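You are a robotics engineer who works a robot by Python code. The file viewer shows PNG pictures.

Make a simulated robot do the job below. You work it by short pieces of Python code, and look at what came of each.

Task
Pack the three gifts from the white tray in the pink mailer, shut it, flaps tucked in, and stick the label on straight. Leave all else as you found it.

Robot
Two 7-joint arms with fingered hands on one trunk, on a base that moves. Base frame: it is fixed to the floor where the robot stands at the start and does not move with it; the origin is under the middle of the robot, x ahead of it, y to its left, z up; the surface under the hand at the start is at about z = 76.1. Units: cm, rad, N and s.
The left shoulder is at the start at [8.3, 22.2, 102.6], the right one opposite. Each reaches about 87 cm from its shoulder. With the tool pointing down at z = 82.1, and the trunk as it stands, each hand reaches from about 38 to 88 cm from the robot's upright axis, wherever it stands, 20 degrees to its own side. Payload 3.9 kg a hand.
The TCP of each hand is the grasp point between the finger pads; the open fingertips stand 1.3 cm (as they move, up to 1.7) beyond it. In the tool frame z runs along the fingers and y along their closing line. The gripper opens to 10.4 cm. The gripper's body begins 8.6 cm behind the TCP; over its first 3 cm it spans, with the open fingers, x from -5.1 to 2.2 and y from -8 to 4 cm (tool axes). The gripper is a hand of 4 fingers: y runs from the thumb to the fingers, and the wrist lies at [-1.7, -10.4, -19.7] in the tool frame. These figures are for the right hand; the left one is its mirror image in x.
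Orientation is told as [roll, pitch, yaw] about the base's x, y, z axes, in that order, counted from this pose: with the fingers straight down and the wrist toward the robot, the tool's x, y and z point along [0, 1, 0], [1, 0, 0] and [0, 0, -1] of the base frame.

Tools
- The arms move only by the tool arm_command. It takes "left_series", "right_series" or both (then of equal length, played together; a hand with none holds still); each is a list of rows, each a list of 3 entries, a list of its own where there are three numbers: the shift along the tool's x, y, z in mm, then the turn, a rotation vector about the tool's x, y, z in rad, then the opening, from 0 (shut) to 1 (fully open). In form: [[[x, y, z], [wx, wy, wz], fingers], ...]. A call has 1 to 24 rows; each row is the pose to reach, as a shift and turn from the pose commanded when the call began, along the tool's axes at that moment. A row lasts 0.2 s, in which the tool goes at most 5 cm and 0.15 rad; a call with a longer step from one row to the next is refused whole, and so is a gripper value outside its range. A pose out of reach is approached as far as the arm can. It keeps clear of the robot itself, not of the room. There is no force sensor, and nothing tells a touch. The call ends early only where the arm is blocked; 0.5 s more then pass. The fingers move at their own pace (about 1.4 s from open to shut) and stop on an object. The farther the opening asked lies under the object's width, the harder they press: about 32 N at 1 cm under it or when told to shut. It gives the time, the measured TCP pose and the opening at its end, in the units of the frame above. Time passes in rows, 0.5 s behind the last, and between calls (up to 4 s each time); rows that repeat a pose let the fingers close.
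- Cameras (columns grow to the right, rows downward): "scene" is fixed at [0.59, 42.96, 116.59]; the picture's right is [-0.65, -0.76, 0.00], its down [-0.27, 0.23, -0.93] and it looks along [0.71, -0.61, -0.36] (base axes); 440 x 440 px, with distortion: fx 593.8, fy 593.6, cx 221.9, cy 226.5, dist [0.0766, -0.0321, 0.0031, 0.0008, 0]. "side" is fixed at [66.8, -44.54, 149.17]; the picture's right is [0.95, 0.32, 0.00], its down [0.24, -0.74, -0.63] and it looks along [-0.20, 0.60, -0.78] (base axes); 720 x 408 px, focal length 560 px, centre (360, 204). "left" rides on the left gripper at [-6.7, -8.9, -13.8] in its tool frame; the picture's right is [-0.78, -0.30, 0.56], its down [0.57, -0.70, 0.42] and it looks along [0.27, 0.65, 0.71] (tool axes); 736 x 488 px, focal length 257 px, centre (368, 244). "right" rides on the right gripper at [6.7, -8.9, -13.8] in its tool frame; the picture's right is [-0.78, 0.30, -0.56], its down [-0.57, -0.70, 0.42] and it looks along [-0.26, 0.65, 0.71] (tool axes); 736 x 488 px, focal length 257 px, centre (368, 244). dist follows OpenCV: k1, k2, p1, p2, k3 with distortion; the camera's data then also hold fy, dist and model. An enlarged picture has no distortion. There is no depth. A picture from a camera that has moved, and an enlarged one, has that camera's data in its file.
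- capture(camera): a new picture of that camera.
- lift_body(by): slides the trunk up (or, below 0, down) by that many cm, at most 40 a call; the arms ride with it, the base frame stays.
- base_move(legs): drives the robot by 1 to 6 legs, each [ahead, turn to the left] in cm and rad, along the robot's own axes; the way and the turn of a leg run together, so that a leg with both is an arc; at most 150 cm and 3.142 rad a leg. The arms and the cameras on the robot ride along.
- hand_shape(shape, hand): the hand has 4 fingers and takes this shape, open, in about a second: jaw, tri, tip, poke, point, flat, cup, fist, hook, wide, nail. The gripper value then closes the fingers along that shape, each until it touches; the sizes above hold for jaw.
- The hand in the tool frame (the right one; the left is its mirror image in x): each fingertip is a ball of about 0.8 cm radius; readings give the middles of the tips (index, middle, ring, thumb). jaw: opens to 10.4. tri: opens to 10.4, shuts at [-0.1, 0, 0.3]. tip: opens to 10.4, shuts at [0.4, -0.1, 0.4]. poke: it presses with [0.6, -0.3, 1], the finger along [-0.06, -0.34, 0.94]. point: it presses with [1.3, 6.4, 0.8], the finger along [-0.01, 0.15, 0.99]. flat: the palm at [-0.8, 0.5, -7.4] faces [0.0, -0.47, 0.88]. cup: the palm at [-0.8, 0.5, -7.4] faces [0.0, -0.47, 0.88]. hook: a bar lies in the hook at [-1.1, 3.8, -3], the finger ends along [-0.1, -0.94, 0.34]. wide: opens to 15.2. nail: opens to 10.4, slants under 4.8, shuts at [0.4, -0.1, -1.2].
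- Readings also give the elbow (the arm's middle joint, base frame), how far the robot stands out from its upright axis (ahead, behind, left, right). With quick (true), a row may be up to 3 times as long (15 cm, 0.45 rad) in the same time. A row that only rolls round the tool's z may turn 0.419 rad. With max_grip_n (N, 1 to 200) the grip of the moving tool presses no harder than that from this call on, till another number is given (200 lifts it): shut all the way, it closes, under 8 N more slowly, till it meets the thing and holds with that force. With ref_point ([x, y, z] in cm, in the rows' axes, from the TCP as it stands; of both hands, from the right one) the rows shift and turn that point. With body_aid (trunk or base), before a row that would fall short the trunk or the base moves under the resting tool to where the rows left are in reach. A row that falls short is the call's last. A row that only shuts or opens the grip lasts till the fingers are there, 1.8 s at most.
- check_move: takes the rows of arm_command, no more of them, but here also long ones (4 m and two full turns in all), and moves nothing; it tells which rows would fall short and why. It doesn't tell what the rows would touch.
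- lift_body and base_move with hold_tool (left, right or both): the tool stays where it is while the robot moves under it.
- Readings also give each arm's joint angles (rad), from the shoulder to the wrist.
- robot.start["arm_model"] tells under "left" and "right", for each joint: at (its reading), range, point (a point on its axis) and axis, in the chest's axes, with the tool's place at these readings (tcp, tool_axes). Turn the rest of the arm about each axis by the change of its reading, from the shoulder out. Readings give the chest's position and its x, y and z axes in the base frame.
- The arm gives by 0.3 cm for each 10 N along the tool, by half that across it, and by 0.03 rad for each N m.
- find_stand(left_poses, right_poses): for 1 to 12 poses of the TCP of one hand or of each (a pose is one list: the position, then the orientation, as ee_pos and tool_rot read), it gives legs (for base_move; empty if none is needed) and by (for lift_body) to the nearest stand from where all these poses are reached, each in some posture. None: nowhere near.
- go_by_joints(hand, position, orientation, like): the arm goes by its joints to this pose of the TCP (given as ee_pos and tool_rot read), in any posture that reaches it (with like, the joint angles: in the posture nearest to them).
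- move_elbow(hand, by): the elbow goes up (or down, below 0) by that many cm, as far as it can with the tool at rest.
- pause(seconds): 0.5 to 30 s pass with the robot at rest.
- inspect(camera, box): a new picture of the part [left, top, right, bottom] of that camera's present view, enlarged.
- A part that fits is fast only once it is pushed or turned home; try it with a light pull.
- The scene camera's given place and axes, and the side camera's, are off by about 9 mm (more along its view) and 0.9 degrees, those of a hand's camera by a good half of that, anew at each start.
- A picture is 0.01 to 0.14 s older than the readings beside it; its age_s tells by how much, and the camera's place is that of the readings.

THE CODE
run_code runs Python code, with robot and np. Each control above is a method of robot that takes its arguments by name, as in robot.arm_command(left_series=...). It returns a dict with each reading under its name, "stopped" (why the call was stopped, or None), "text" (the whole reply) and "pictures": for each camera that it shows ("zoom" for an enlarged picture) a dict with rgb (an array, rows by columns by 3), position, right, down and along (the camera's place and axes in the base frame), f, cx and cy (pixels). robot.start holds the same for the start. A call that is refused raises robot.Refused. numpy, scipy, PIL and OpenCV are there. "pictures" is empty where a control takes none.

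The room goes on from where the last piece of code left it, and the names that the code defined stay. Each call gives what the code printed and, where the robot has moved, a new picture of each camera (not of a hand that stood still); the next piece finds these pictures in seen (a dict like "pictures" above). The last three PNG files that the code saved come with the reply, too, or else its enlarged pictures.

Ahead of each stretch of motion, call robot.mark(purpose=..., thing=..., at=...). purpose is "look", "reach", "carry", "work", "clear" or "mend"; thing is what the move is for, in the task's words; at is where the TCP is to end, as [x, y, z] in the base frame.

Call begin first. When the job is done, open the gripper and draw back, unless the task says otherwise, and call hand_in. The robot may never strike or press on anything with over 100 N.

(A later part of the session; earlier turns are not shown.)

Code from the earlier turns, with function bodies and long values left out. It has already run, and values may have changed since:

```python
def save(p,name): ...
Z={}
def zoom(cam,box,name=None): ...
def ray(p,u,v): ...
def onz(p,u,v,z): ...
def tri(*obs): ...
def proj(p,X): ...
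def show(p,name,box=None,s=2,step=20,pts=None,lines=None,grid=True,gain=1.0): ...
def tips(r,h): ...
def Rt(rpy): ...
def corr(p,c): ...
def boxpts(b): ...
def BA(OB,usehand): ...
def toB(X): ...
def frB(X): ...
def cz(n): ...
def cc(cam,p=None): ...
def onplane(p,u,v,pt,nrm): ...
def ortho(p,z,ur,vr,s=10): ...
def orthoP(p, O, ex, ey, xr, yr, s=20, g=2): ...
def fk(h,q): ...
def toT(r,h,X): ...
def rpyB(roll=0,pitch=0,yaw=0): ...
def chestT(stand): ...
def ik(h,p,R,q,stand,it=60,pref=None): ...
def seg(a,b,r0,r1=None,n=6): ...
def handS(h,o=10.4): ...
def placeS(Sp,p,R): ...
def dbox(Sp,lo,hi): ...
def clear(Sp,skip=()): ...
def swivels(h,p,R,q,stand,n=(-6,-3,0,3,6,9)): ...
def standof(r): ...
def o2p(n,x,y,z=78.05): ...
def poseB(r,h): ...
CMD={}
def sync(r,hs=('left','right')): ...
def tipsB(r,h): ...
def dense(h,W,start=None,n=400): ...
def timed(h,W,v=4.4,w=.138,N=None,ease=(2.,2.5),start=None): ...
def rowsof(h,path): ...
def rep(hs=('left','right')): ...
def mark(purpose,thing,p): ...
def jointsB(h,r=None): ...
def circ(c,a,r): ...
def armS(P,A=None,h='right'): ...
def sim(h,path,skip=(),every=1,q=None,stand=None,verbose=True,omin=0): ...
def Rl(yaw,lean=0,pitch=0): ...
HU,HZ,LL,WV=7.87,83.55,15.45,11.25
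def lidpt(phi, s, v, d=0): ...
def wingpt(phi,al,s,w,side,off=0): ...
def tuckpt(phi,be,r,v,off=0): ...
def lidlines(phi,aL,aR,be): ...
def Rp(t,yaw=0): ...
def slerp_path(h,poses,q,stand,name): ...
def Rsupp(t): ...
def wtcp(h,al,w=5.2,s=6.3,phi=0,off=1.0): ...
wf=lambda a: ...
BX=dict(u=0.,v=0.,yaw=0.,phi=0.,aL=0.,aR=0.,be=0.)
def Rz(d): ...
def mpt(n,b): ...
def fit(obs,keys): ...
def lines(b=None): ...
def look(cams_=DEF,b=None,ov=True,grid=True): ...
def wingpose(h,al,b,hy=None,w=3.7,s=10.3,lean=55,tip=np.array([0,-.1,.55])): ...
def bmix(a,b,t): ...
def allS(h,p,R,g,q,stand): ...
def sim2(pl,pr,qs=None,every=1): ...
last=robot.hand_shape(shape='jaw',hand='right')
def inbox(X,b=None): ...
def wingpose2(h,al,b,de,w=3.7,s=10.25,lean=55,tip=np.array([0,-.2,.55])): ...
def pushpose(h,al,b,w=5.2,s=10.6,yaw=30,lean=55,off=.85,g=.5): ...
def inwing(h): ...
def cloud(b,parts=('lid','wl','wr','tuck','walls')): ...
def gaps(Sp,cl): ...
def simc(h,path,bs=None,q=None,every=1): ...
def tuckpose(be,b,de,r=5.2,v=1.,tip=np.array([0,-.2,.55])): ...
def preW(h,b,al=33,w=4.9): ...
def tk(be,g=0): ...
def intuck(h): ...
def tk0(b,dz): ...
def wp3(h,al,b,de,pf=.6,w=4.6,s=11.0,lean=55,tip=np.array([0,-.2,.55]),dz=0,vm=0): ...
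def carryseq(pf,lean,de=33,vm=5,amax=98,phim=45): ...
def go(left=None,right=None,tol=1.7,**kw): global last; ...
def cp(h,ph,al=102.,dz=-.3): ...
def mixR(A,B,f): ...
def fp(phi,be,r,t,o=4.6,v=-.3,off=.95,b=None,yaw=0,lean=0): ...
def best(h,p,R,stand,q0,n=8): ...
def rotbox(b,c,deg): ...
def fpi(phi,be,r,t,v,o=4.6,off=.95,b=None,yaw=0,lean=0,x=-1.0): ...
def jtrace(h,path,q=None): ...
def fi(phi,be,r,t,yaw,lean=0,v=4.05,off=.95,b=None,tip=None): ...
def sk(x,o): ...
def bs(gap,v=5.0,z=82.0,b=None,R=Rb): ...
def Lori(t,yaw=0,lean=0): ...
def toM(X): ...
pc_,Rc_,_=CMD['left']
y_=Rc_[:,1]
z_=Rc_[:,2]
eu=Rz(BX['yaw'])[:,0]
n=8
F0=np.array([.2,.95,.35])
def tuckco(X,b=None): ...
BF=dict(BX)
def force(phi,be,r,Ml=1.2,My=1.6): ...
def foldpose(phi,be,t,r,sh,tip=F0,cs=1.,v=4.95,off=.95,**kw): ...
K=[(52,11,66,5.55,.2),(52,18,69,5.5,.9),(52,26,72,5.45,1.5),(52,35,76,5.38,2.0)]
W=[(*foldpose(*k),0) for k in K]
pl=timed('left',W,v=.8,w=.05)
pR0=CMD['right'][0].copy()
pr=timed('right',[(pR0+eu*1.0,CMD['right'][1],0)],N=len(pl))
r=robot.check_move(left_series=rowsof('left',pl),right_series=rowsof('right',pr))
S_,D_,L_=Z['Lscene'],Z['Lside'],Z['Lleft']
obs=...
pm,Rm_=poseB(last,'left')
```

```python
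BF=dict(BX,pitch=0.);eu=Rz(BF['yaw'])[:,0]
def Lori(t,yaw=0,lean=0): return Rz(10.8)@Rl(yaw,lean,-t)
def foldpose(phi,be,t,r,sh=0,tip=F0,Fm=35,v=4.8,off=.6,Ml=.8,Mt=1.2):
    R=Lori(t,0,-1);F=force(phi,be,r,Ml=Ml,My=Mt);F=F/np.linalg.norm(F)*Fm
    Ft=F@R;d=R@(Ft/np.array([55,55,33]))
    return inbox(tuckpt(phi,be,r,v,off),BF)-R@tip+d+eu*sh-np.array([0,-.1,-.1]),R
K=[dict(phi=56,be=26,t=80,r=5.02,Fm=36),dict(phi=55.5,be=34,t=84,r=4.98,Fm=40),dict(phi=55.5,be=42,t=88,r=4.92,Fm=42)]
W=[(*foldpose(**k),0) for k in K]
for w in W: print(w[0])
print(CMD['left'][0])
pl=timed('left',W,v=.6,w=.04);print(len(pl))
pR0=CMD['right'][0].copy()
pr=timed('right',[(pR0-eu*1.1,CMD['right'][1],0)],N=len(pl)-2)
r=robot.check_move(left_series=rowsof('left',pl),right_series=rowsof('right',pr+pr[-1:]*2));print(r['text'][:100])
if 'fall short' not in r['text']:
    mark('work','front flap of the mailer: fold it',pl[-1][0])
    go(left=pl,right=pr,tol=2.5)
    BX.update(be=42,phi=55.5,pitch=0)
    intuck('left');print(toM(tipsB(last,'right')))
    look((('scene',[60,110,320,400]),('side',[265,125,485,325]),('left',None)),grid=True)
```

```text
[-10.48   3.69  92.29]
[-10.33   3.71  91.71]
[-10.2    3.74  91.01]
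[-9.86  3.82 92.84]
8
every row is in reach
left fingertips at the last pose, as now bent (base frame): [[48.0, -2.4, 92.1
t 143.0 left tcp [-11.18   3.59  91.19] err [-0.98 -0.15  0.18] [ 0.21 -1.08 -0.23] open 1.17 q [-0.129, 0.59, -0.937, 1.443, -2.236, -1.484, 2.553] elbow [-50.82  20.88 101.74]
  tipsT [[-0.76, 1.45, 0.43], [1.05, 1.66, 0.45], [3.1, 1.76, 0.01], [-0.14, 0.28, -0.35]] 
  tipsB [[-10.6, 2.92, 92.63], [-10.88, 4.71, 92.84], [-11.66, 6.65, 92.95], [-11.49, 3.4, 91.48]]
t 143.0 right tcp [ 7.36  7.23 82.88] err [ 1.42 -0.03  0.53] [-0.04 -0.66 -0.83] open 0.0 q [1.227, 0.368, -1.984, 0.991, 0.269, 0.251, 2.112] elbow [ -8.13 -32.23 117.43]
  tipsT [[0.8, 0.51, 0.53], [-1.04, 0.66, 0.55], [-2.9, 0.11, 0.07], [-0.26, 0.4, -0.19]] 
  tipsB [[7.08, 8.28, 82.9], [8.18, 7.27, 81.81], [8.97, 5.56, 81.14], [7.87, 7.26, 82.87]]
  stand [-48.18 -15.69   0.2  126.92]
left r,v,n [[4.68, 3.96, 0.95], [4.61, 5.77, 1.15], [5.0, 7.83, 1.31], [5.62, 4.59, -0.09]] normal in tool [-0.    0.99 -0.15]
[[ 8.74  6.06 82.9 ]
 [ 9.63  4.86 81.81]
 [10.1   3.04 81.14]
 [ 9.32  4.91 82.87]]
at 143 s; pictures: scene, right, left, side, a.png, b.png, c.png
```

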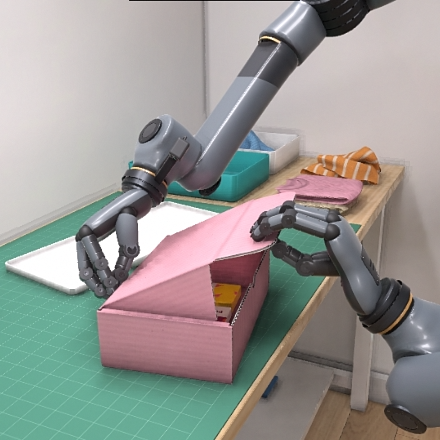

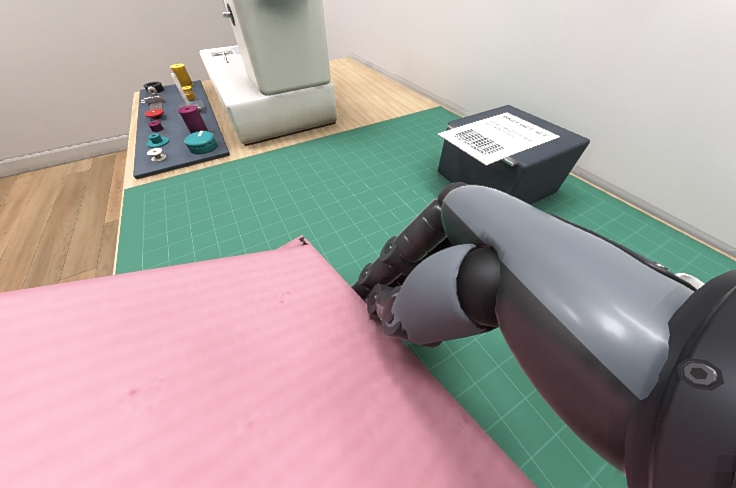

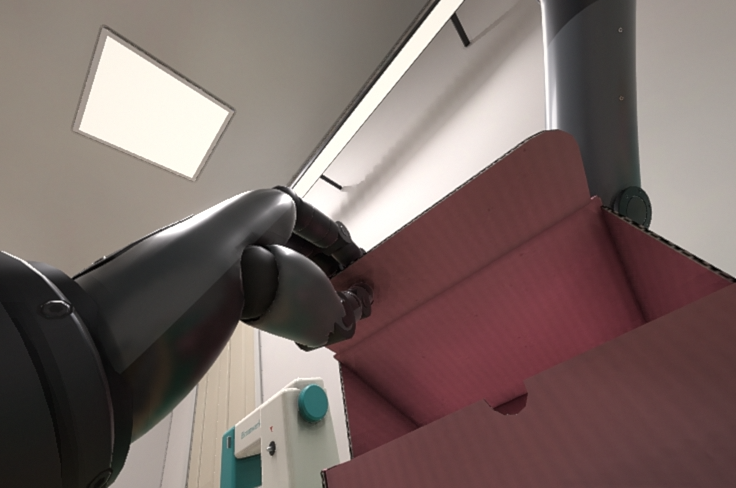

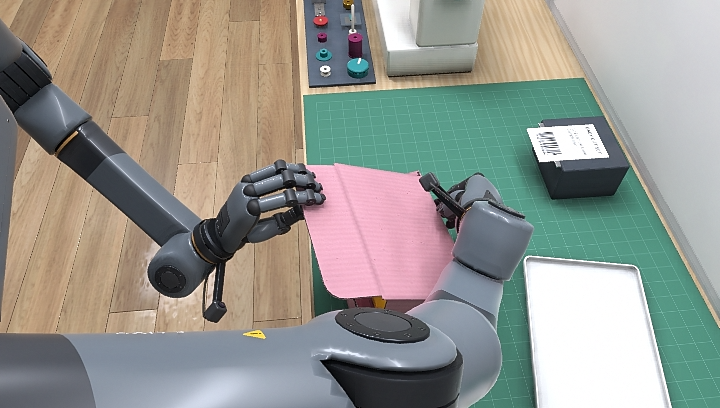

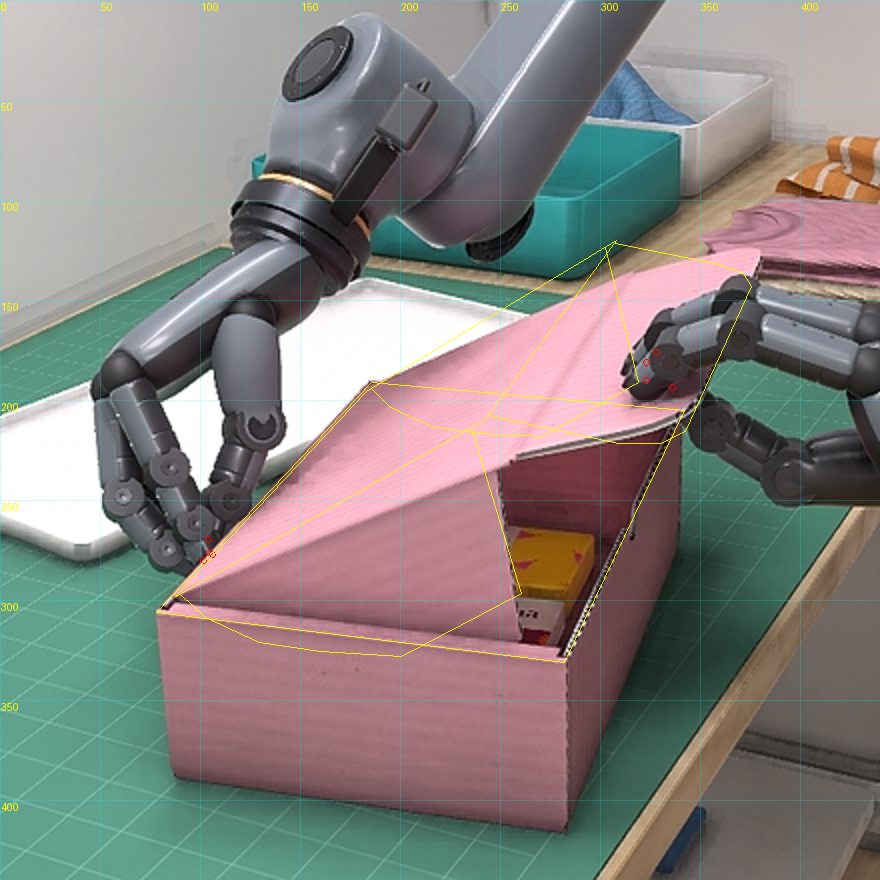

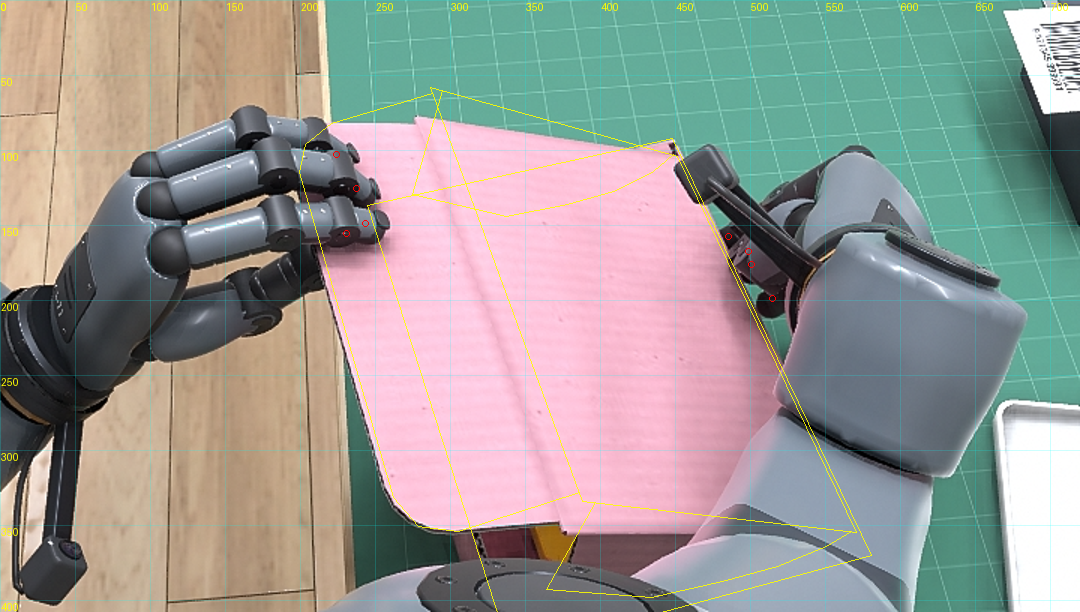

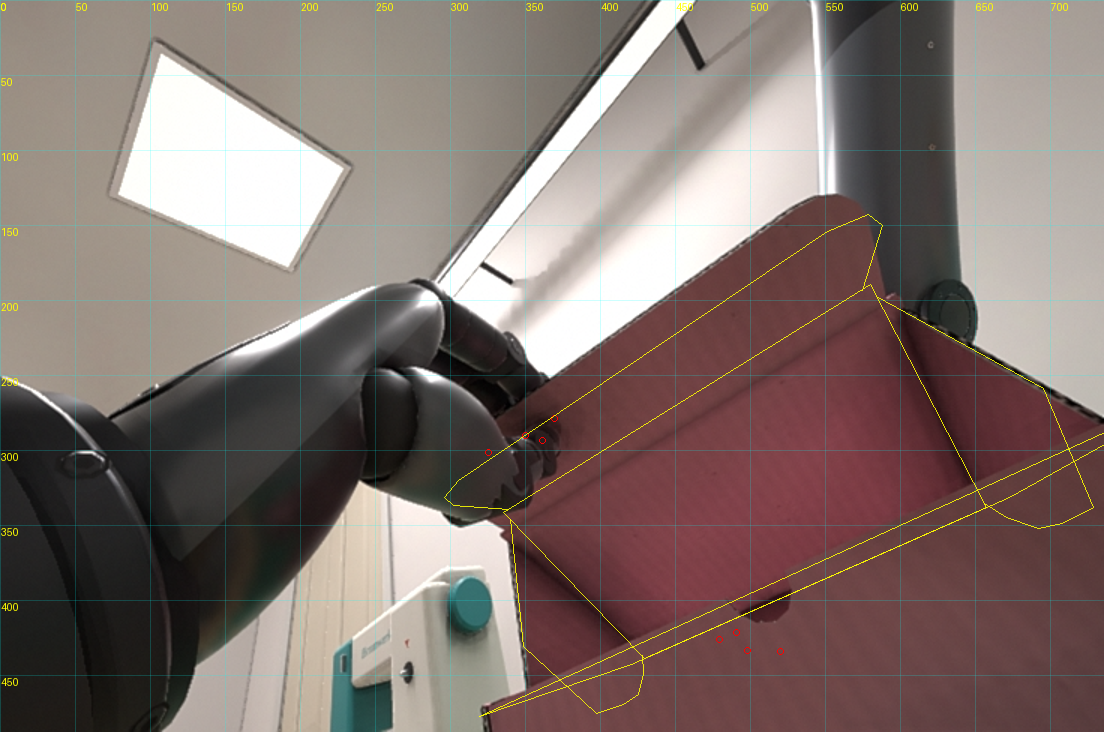

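```python
S_,D_,L_=Z['Lscene'],Z['Lside'],Z['Lleft']
obs=[(S_,'BLt',78,305),(S_,'BLb',87,388),(S_,'FLt',283,330),(S_,'FLb',283,416),(S_,'WL',261,320),(S_,'CL',252,231),(S_,'CR',316,136),(D_,'BLt',450,94),(D_,'CL',277,78),(D_,'CR',375,355),(L_,'FLt',321,472),(L_,'CR',596,196)]
BX.update(pitch=0,phi=63,be=17)
fit(obs,['u','v','yaw','phi','pitch'])
pm,Rm_=poseB(last,'left')
for be in (14,17,20,23): print(be,tuckco(pm+Rm_@np.array([.15,1.3,.45]),dict(BX,be=be)))
look((('scene',[80,170,290,380]),('side',[265,125,465,325]),('left',[300,110,620,340])),grid=False)
```

```text
{'u': -0.45, 'v': 0.76, 'yaw': 10.31, 'phi': 62.76, 'aL': 92, 'aR': 92, 'be': 17, 'pitch': 0.83} res [-0.05  0.09 -0.09  0.06 -0.16 -0.09 -0.05 -0.07 -0.03 -0.29  0.15 -0.08  0.08  0.01 -0.06 -0.16 -0.04 -0.21 -0.07 -0.27 -0.09  0.06  0.39 -0.02]
14 [4.21 4.85 0.66]
17 [4.17 4.85 0.88]
20 [4.12 4.85 1.1 ]
23 [4.05 4.85 1.31]
at 143 s; pictures: a.png, b.png, c.png
```

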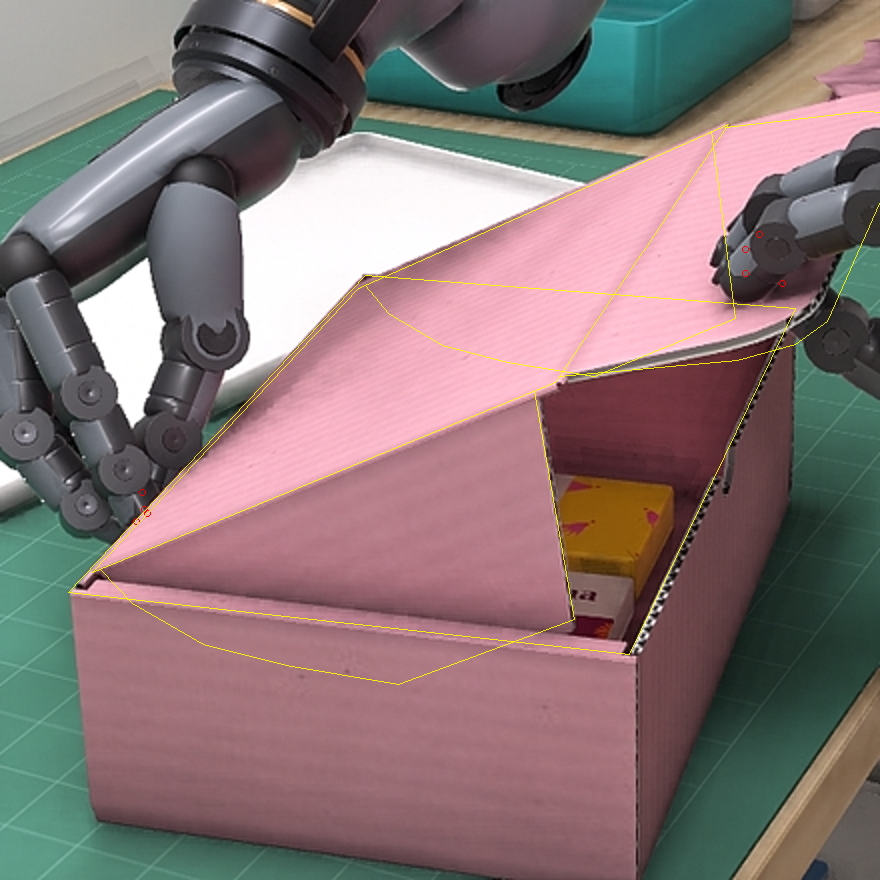

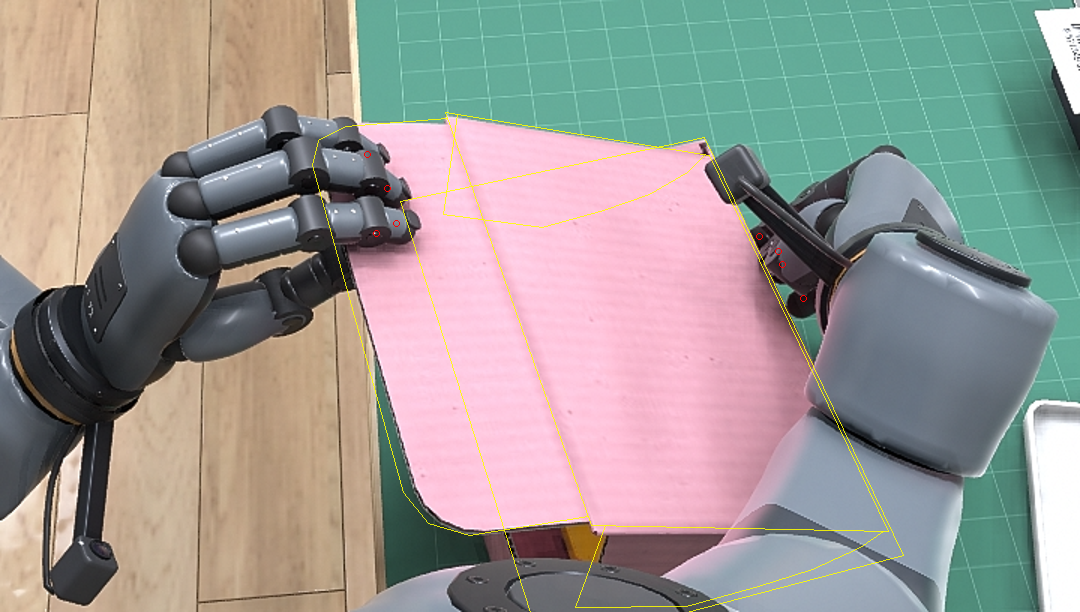

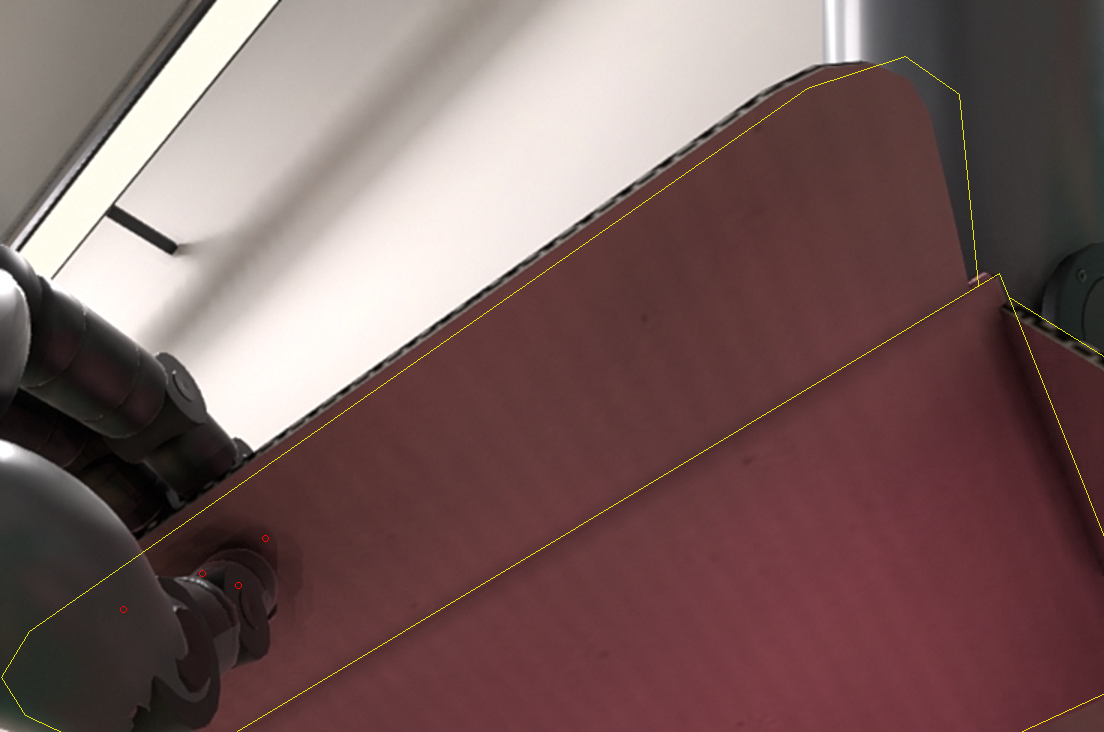

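```python
BX.update(be=14);BF=dict(BX,pitch=0.);eu=Rz(BF['yaw'])[:,0]
def Lori(t,yaw=0,lean=0): return Rz(10.4)@Rl(yaw,lean,-t)
def tipo(o): return np.array([.1,np.interp(o,[0,1.2,4.5,10.4],[.95,1.15,2.85,5.85]),np.interp(o,[0,4.5,10.4],[.45,.62,.65])])
def kp(phi,be,r,t,o,off=.95,v=4.85):
    R=Lori(t,0,-.5);return inbox(tuckpt(phi,be,r,v,off),BF)-R@tipo(o)-np.array([0,-.05,-.1])+[0,0,-.12],R,o/10.4
W=[kp(63.5,11,4.2,87,0,off=.6),kp(64,9,4.1,82,2,off=.9),kp(64.5,8,3.95,74,4.5),kp(65,8,3.8,63,7.5),kp(65.5,8,3.6,51,10.4)]
for w in W: print(w[0])
print(CMD['left'][0],poseB(last,'left')[0])
pl=timed('left',W,v=1.6,w=.1,ease=(2.5,2));print(len(pl))
q=simc('left',pl,[dict(BF,phi=64.5,be=8)]*len(pl),every=2)
pR0=CMD['right'][0].copy()
pr=timed('right',[(pR0+eu*1.2+[0,0,.1],CMD['right'][1],0)],N=4);pr+=pr[-1:]*(len(pl)-4)
r=robot.check_move(left_series=rowsof('left',pl),right_series=rowsof('right',pr));print(r['text'][:100])
```

```text
[-11.47   3.64  91.2 ]
[-11.54   3.63  90.89]
[-12.06   3.53  89.71]
[-13.14   3.33  88.47]
[-14.63   3.06  87.73]
[-10.2    3.74  91.01] [-11.18   3.59  91.19]
11
0 [-10.48   3.72  91.05] g0.00 e0.0 [-0.13  0.59 -0.93  1.45 -2.22 -1.46  2.55] elb [-51.  21. 102.] {'lid': 2.0, 'wl': 4.5, 'wr': 14.8, 'tuck': -0.4, 'walls': 5.8} arm 15.1 zmin 74.3
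2 [-11.52   3.63  91.05] g0.11 e0.0 [-0.17  0.63 -0.94  1.53 -2.18 -1.41  2.51] elb [-52.  22. 102.] {'lid': 3.2, 'wl': 5.3, 'wr': 15.1, 'tuck': -0.1, 'walls': 5.6} arm 16.3 zmin 75.4
4 [-11.9    3.56  90.01] g0.37 e0.0 [-0.22  0.67 -0.94  1.62 -2.1  -1.3   2.45] elb [-54.  22. 103.] {'lid': 3.4, 'wl': 5.3, 'wr': 15.0, 'tuck': 0.2, 'walls': 4.0} arm 16.7 zmin 76.8
6 [-12.79   3.4   88.77] g0.64 e0.0 [-0.29  0.71 -0.93  1.73 -1.99 -1.17  2.37] elb [-56.  23. 104.] {'lid': 3.2, 'wl': 5.1, 'wr': 14.8, 'tuck': -0.1, 'walls': 4.4} arm 17.5 zmin 78.7
8 [-13.97   3.18  87.99] g0.89 e0.0 [-0.36  0.74 -0.91  1.85 -1.86 -1.03  2.25] elb [-58.  23. 105.] {'lid': 3.1, 'wl': 4.9, 'wr': 14.6, 'tuck': -0.2, 'walls': 6.8} arm 18.1 zmin 81.3
10 [-14.63   3.06  87.73] g1.00 e0.0 [-0.4   0.75 -0.9   1.91 -1.78 -0.97  2.17] elb [-59.  23. 106.] {'lid': 2.9, 'wl': 4.7, 'wr': 14.6, 'tuck': -0.4, 'walls': 7.9} arm 18.4 zmin 82.0
every row is in reach
left fingertips at the last pose, as now bent (base frame): [[45.0, -4.3, 88.5
at 143 s; pictures: scene, side
```

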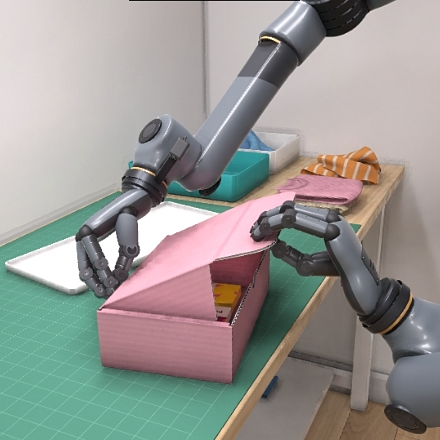

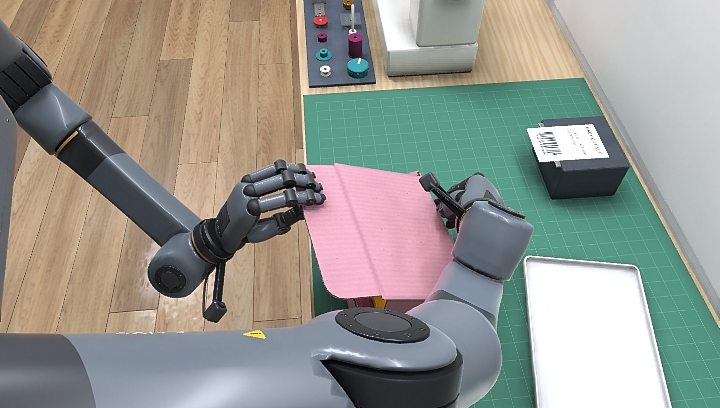

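```python
mark('mend','front flap of the mailer: change the grip',pl[-1][0])
go(left=pl,right=pr,tol=2.5)
BX.update(be=8,phi=65.5,pitch=0)
intuck('left');print(toM(tipsB(last,'right')))
look((('scene',[80,150,340,400]),('side',[235,125,485,325]),('left',None)),grid=True)
```

```text
t 145.6 left tcp [-14.44   3.08  87.33] err [ 0.2   0.02 -0.4 ] [-0.13  0.27 -0.18] open 9.13 q [-0.408, 0.747, -0.894, 1.904, -1.782, -0.963, 2.175] elbow [-58.86  22.59 105.6 ]
  tipsT [[-1.2, 5.67, 0.28], [1.05, 5.48, 0.39], [3.44, 5.65, 0.09], [-0.04, -5.35, 0.16]] 
  tipsB [[-10.48, 2.58, 91.55], [-10.9, 4.79, 91.32], [-11.43, 7.13, 91.62], [-17.64, 2.46, 83.09]]
t 145.6 right tcp [ 7.23  7.55 82.29] err [ 0.11  0.07 -0.16] [0.02 0.03 0.07] open 0.0 q [1.225, 0.342, -2.0, 0.953, 0.278, 0.283, 2.115] elbow [ -8.34 -31.67 117.49]
  tipsT [[0.67, 0.37, 0.37], [-1.12, 0.43, 0.44], [-2.99, 0.35, 0.04], [-0.26, 0.21, 0.01]] 
  tipsB [[6.98, 8.36, 82.37], [7.96, 7.35, 81.26], [9.08, 6.01, 80.49], [7.52, 7.54, 82.12]]
  stand [-48.08 -15.68   0.2  126.89]
left r,v,n [[3.68, 3.58, 0.57], [3.63, 5.83, 0.34], [3.81, 8.23, 0.61], [8.04, 4.74, -9.55]] normal in tool [-0.    0.92 -0.39]
[[ 8.66  6.15 82.37]
 [ 9.45  4.98 81.26]
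 [10.31  3.46 80.49]
 [ 9.05  5.25 82.12]]
at 147 s; pictures: scene, right, left, side, a.png, b.png, c.png
```

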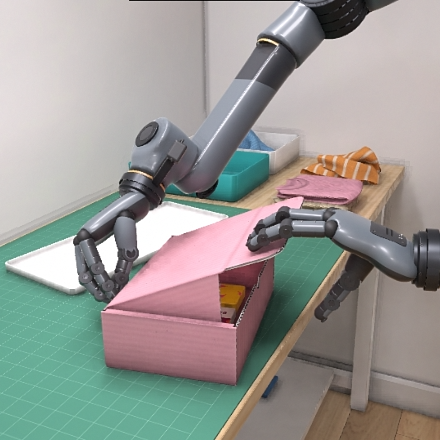

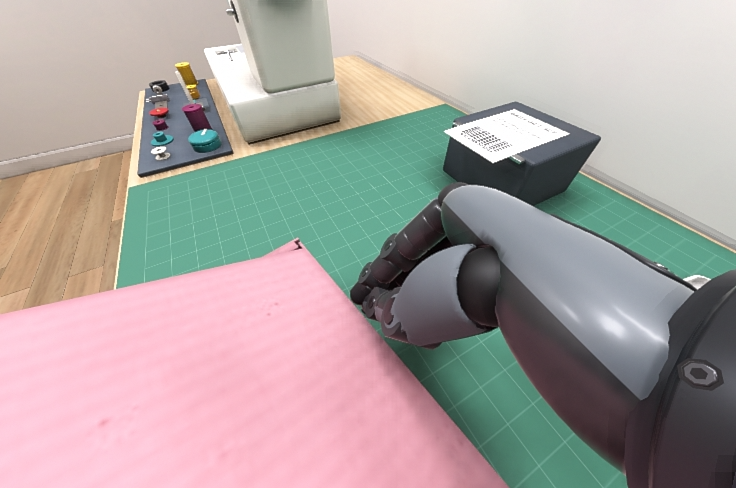

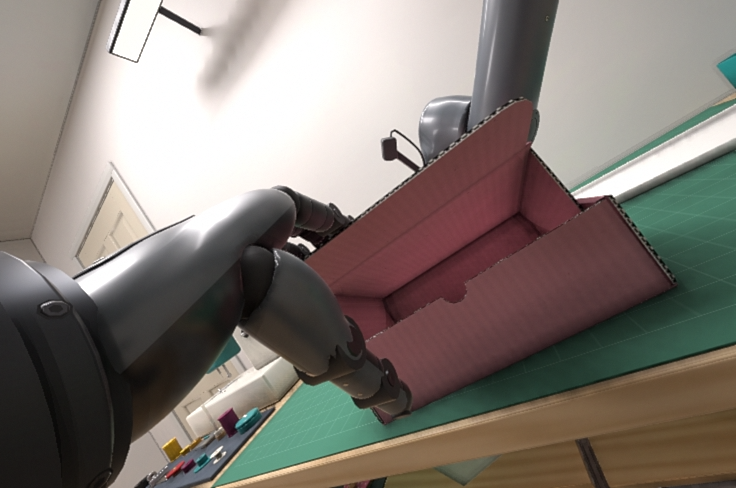

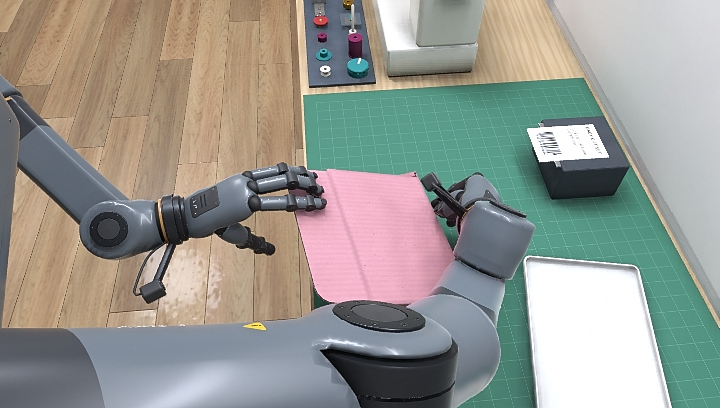

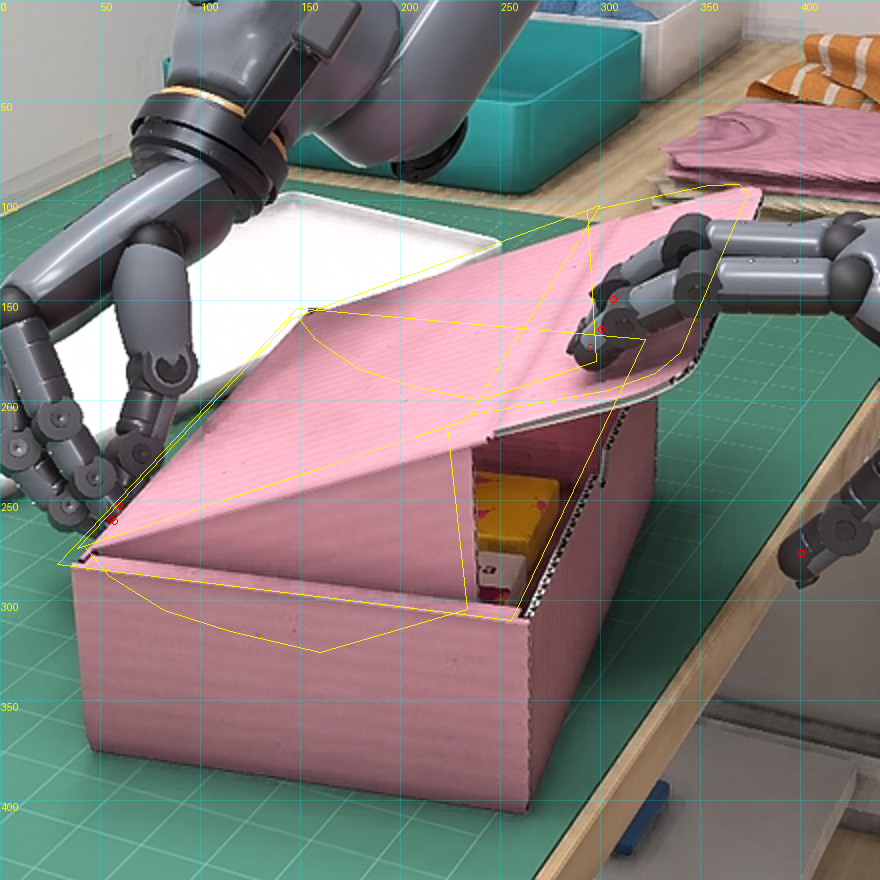

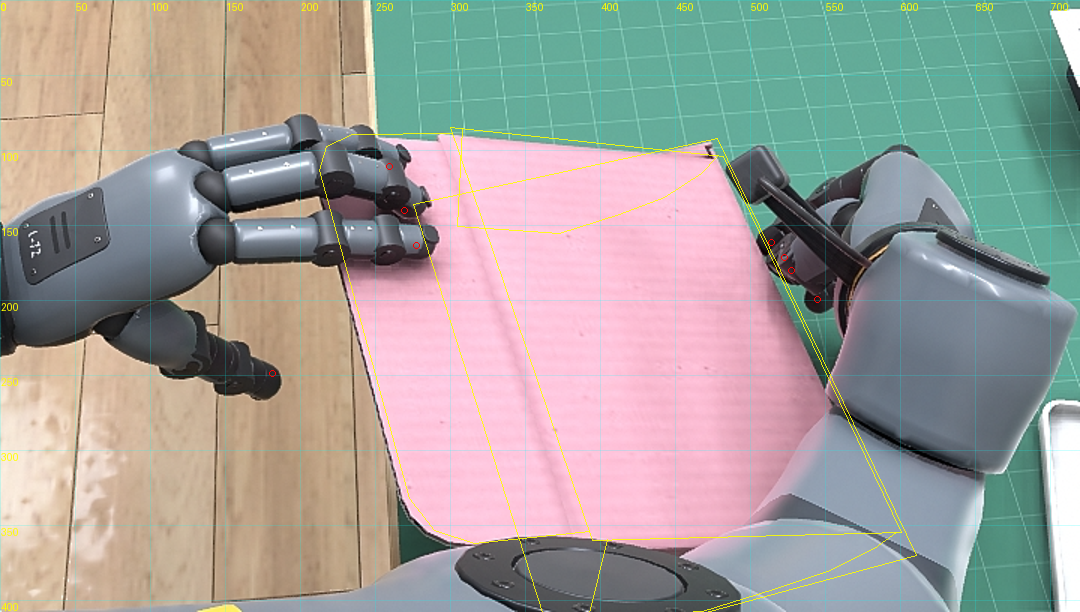

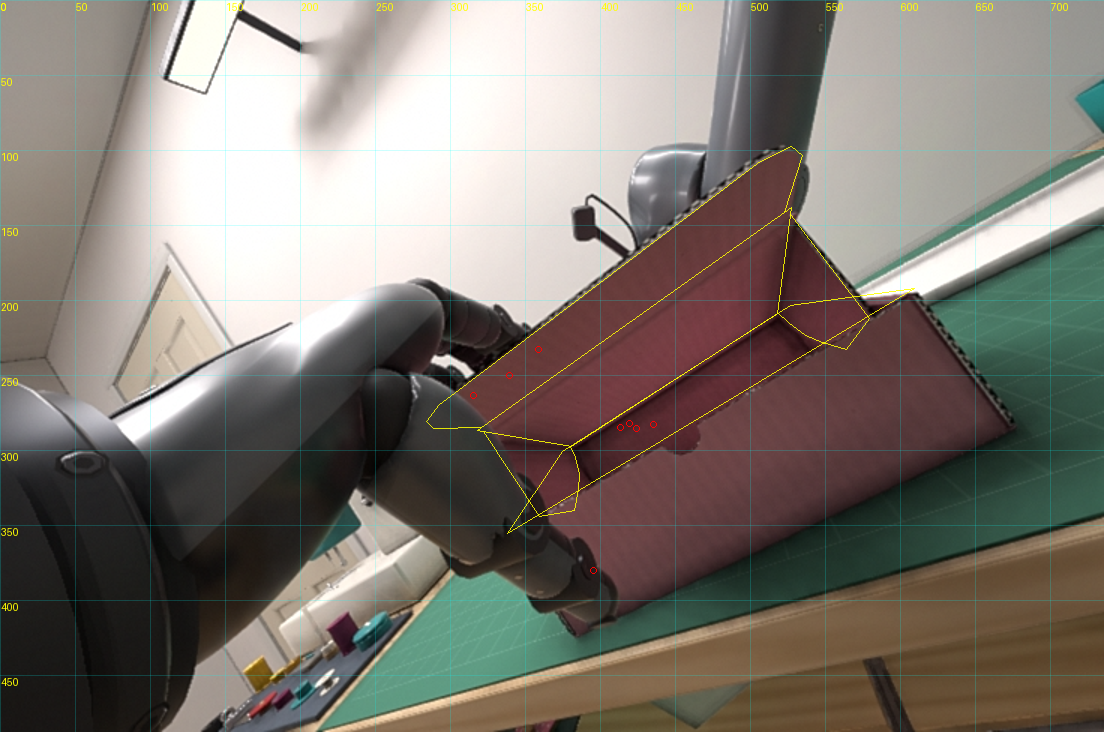

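```python
mark('work','front flap of the mailer: flat hand on its edge',CMD['left'][0])
r=robot.hand_shape(shape='flat',hand='left');last=r;CMD['left'][2]=1
print(r['text'][:600]);rep()
look((('scene',[80,150,340,400]),('side',[235,125,485,325]),('left',None)),grid=True)
```

```text
t: 148.0
left_ee_pos: [43.58, -4.31, 87.33]
left_tool_rot: [-0.011, -0.887, 0.61]
left_opening: 9.6
left_shape: flat
left_fingertips: [[-1.64, 9.3, -2.13], [1.2, 10.35, -1.57], [3.83, 9.22, -1.82], [-4.75, 5.19, -4.5]]
left_joint angles: [-0.408, 0.747, -0.894, 1.902, -1.782, -0.963, 2.175]
left_elbow: [-4.88, -4.94, 105.93]
right_ee_pos: [61.41, 8.76, 82.29]
right_tool_rot: [0.629, 0.035, 1.187]
right_opening: 0.0
right_shape: jaw
right_fingertips: [[0.79, 0.38, 0.32], [-1.08, 0.55, 0.46], [-2.99, 0.35, 0.04], [-0.26, 0.21, 0.01]]
right_joint angles: [1.225, 0.342, -2.0, 0.951, 0.278, 0.283, 
t 148.0 left tcp [-14.43   3.1   87.33] err [ 0.21  0.04 -0.4 ] [-0.11  0.16 -0.18] open 9.6 q [-0.408, 0.747, -0.894, 1.902, -1.782, -0.963, 2.175] elbow [-58.74  22.73 105.93]
  tipsT [[-1.64, 9.3, -2.13], [1.2, 10.35, -1.57], [3.83, 9.22, -1.82], [-4.75, 5.19, -4.5]] 
  tipsB [[-10.0, 2.27, 95.9], [-9.4, 5.25, 96.34], [-10.74, 7.69, 95.6], [-13.83, -1.57, 94.23]]
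t 148.0 right tcp [ 7.23  7.55 82.29] err [ 0.11  0.07 -0.16] [0.02 0.03 0.07] open 0.0 q [1.225, 0.342, -2.0, 0.951, 0.278, 0.283, 2.115] elbow [ -8.34 -31.67 117.49]
  tipsT [[0.79, 0.38, 0.32], [-1.08, 0.55, 0.46], [-2.99, 0.35, 0.04], [-0.26, 0.21, 0.01]] 
  tipsB [[6.94, 8.42, 82.48], [8.02, 7.47, 81.26], [9.08, 6.01, 80.49], [7.52, 7.54, 82.12]]
  stand [-48.1  -15.67   0.2  126.89]
at 149 s; pictures: scene, left, side, a.png, b.png, c.png
```

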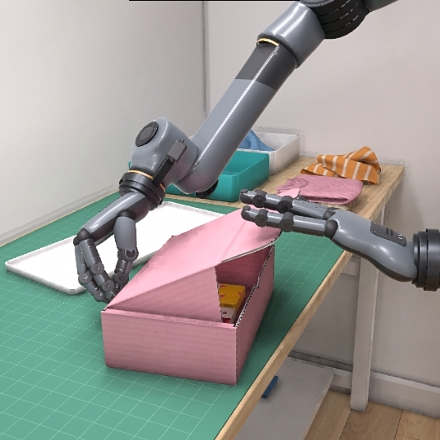

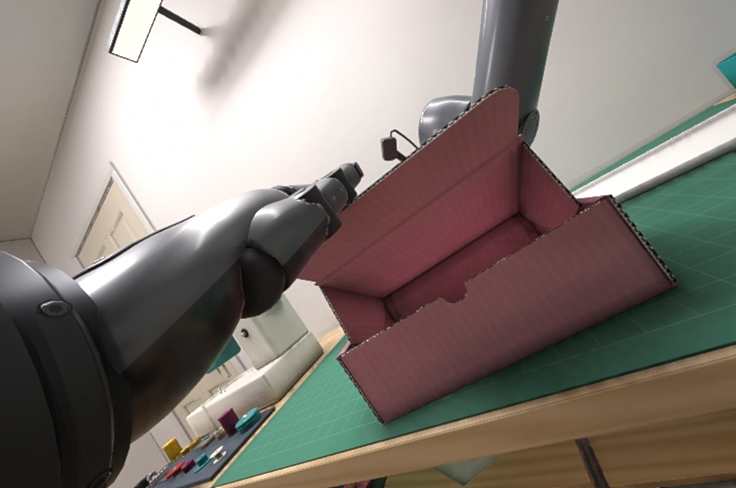

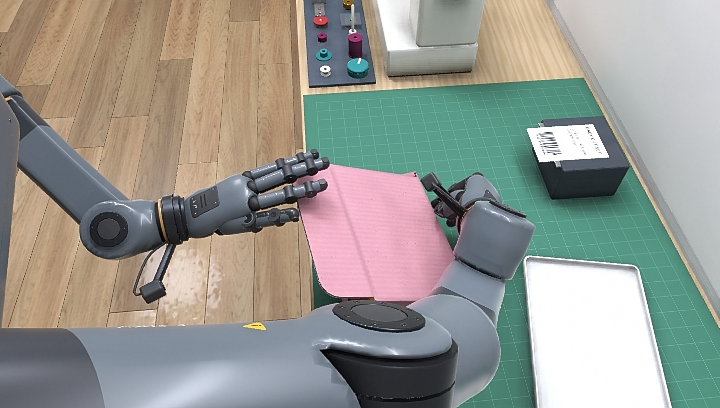

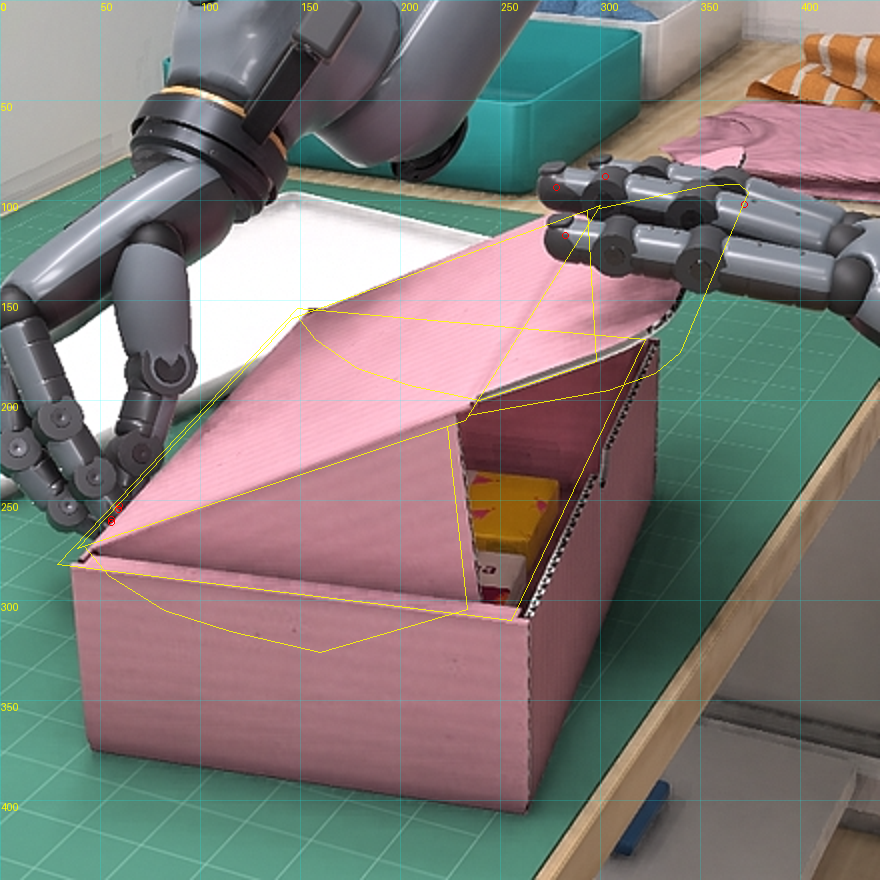

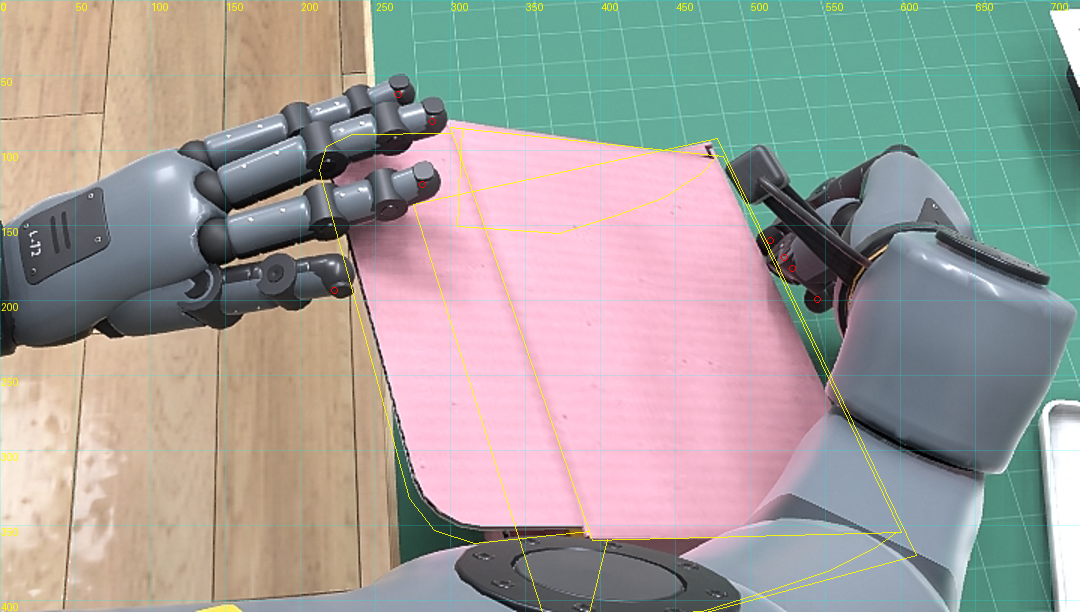

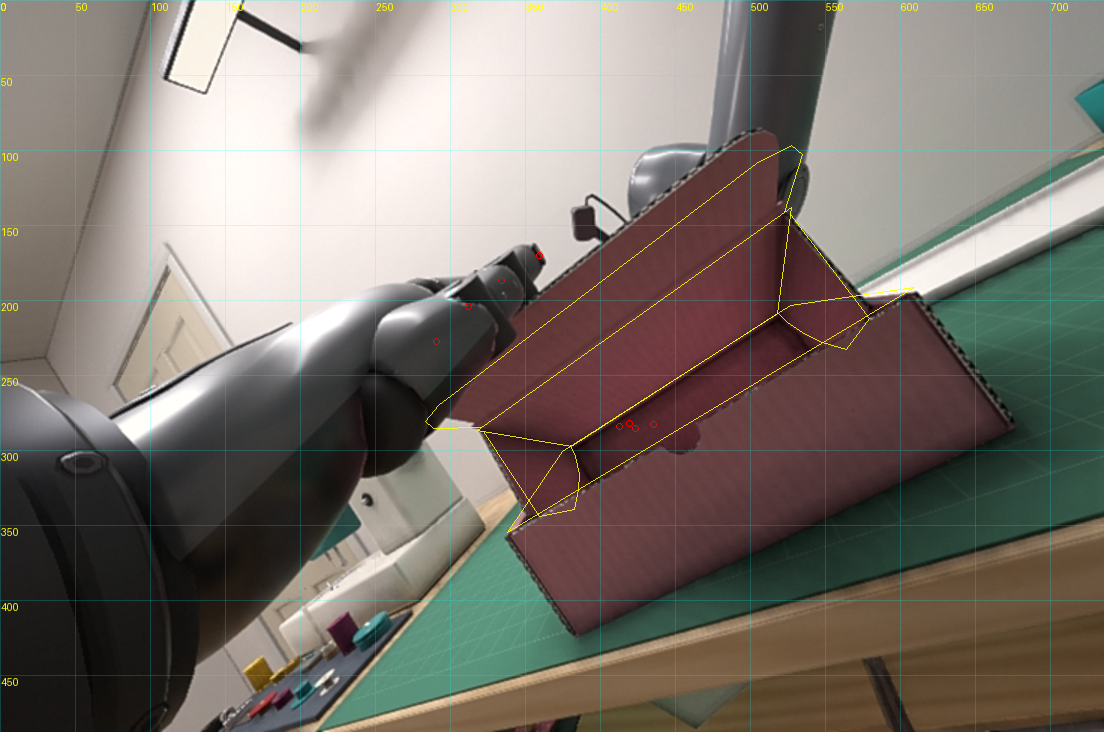

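```python
S_,D_,L_=Z['Lscene'],Z['Lside'],Z['Lleft']
obs=[(S_,'BLt',36,283),(S_,'BLb',45,374),(S_,'FLt',265,311),(S_,'FLb',264,406),(S_,'FRt',329,170),(S_,'WL',241,299),(S_,'CL',233,201),(D_,'BLt',474,95),(D_,'CL',297,80),(D_,'CR',392,359),(L_,'FLt',337,357),(L_,'FRt',611,195),(L_,'CR',522,135)]
fit(obs,['u','v','yaw','phi'])
BX['be']=0.5
look((('scene',[220,180,320,270]),('side',[265,135,355,235]),('left',[260,130,420,290])),grid=False)
```

```text
{'u': -0.9, 'v': 0.74, 'yaw': 10.34, 'phi': 63.27, 'aL': 92, 'aR': 92, 'be': 8, 'pitch': 0} res [-0.09  0.04 -0.17  0.11 -0.16  0.06 -0.11  0.13 -0.12  0.04 -0.08  0.    0.14  0.14 -0.11 -0.16 -0.02 -0.02  0.   -0.22 -0.06  0.13  0.21 -0.29  0.14 -0.25]
at 153 s; pictures: a.png, b.png, c.png
```

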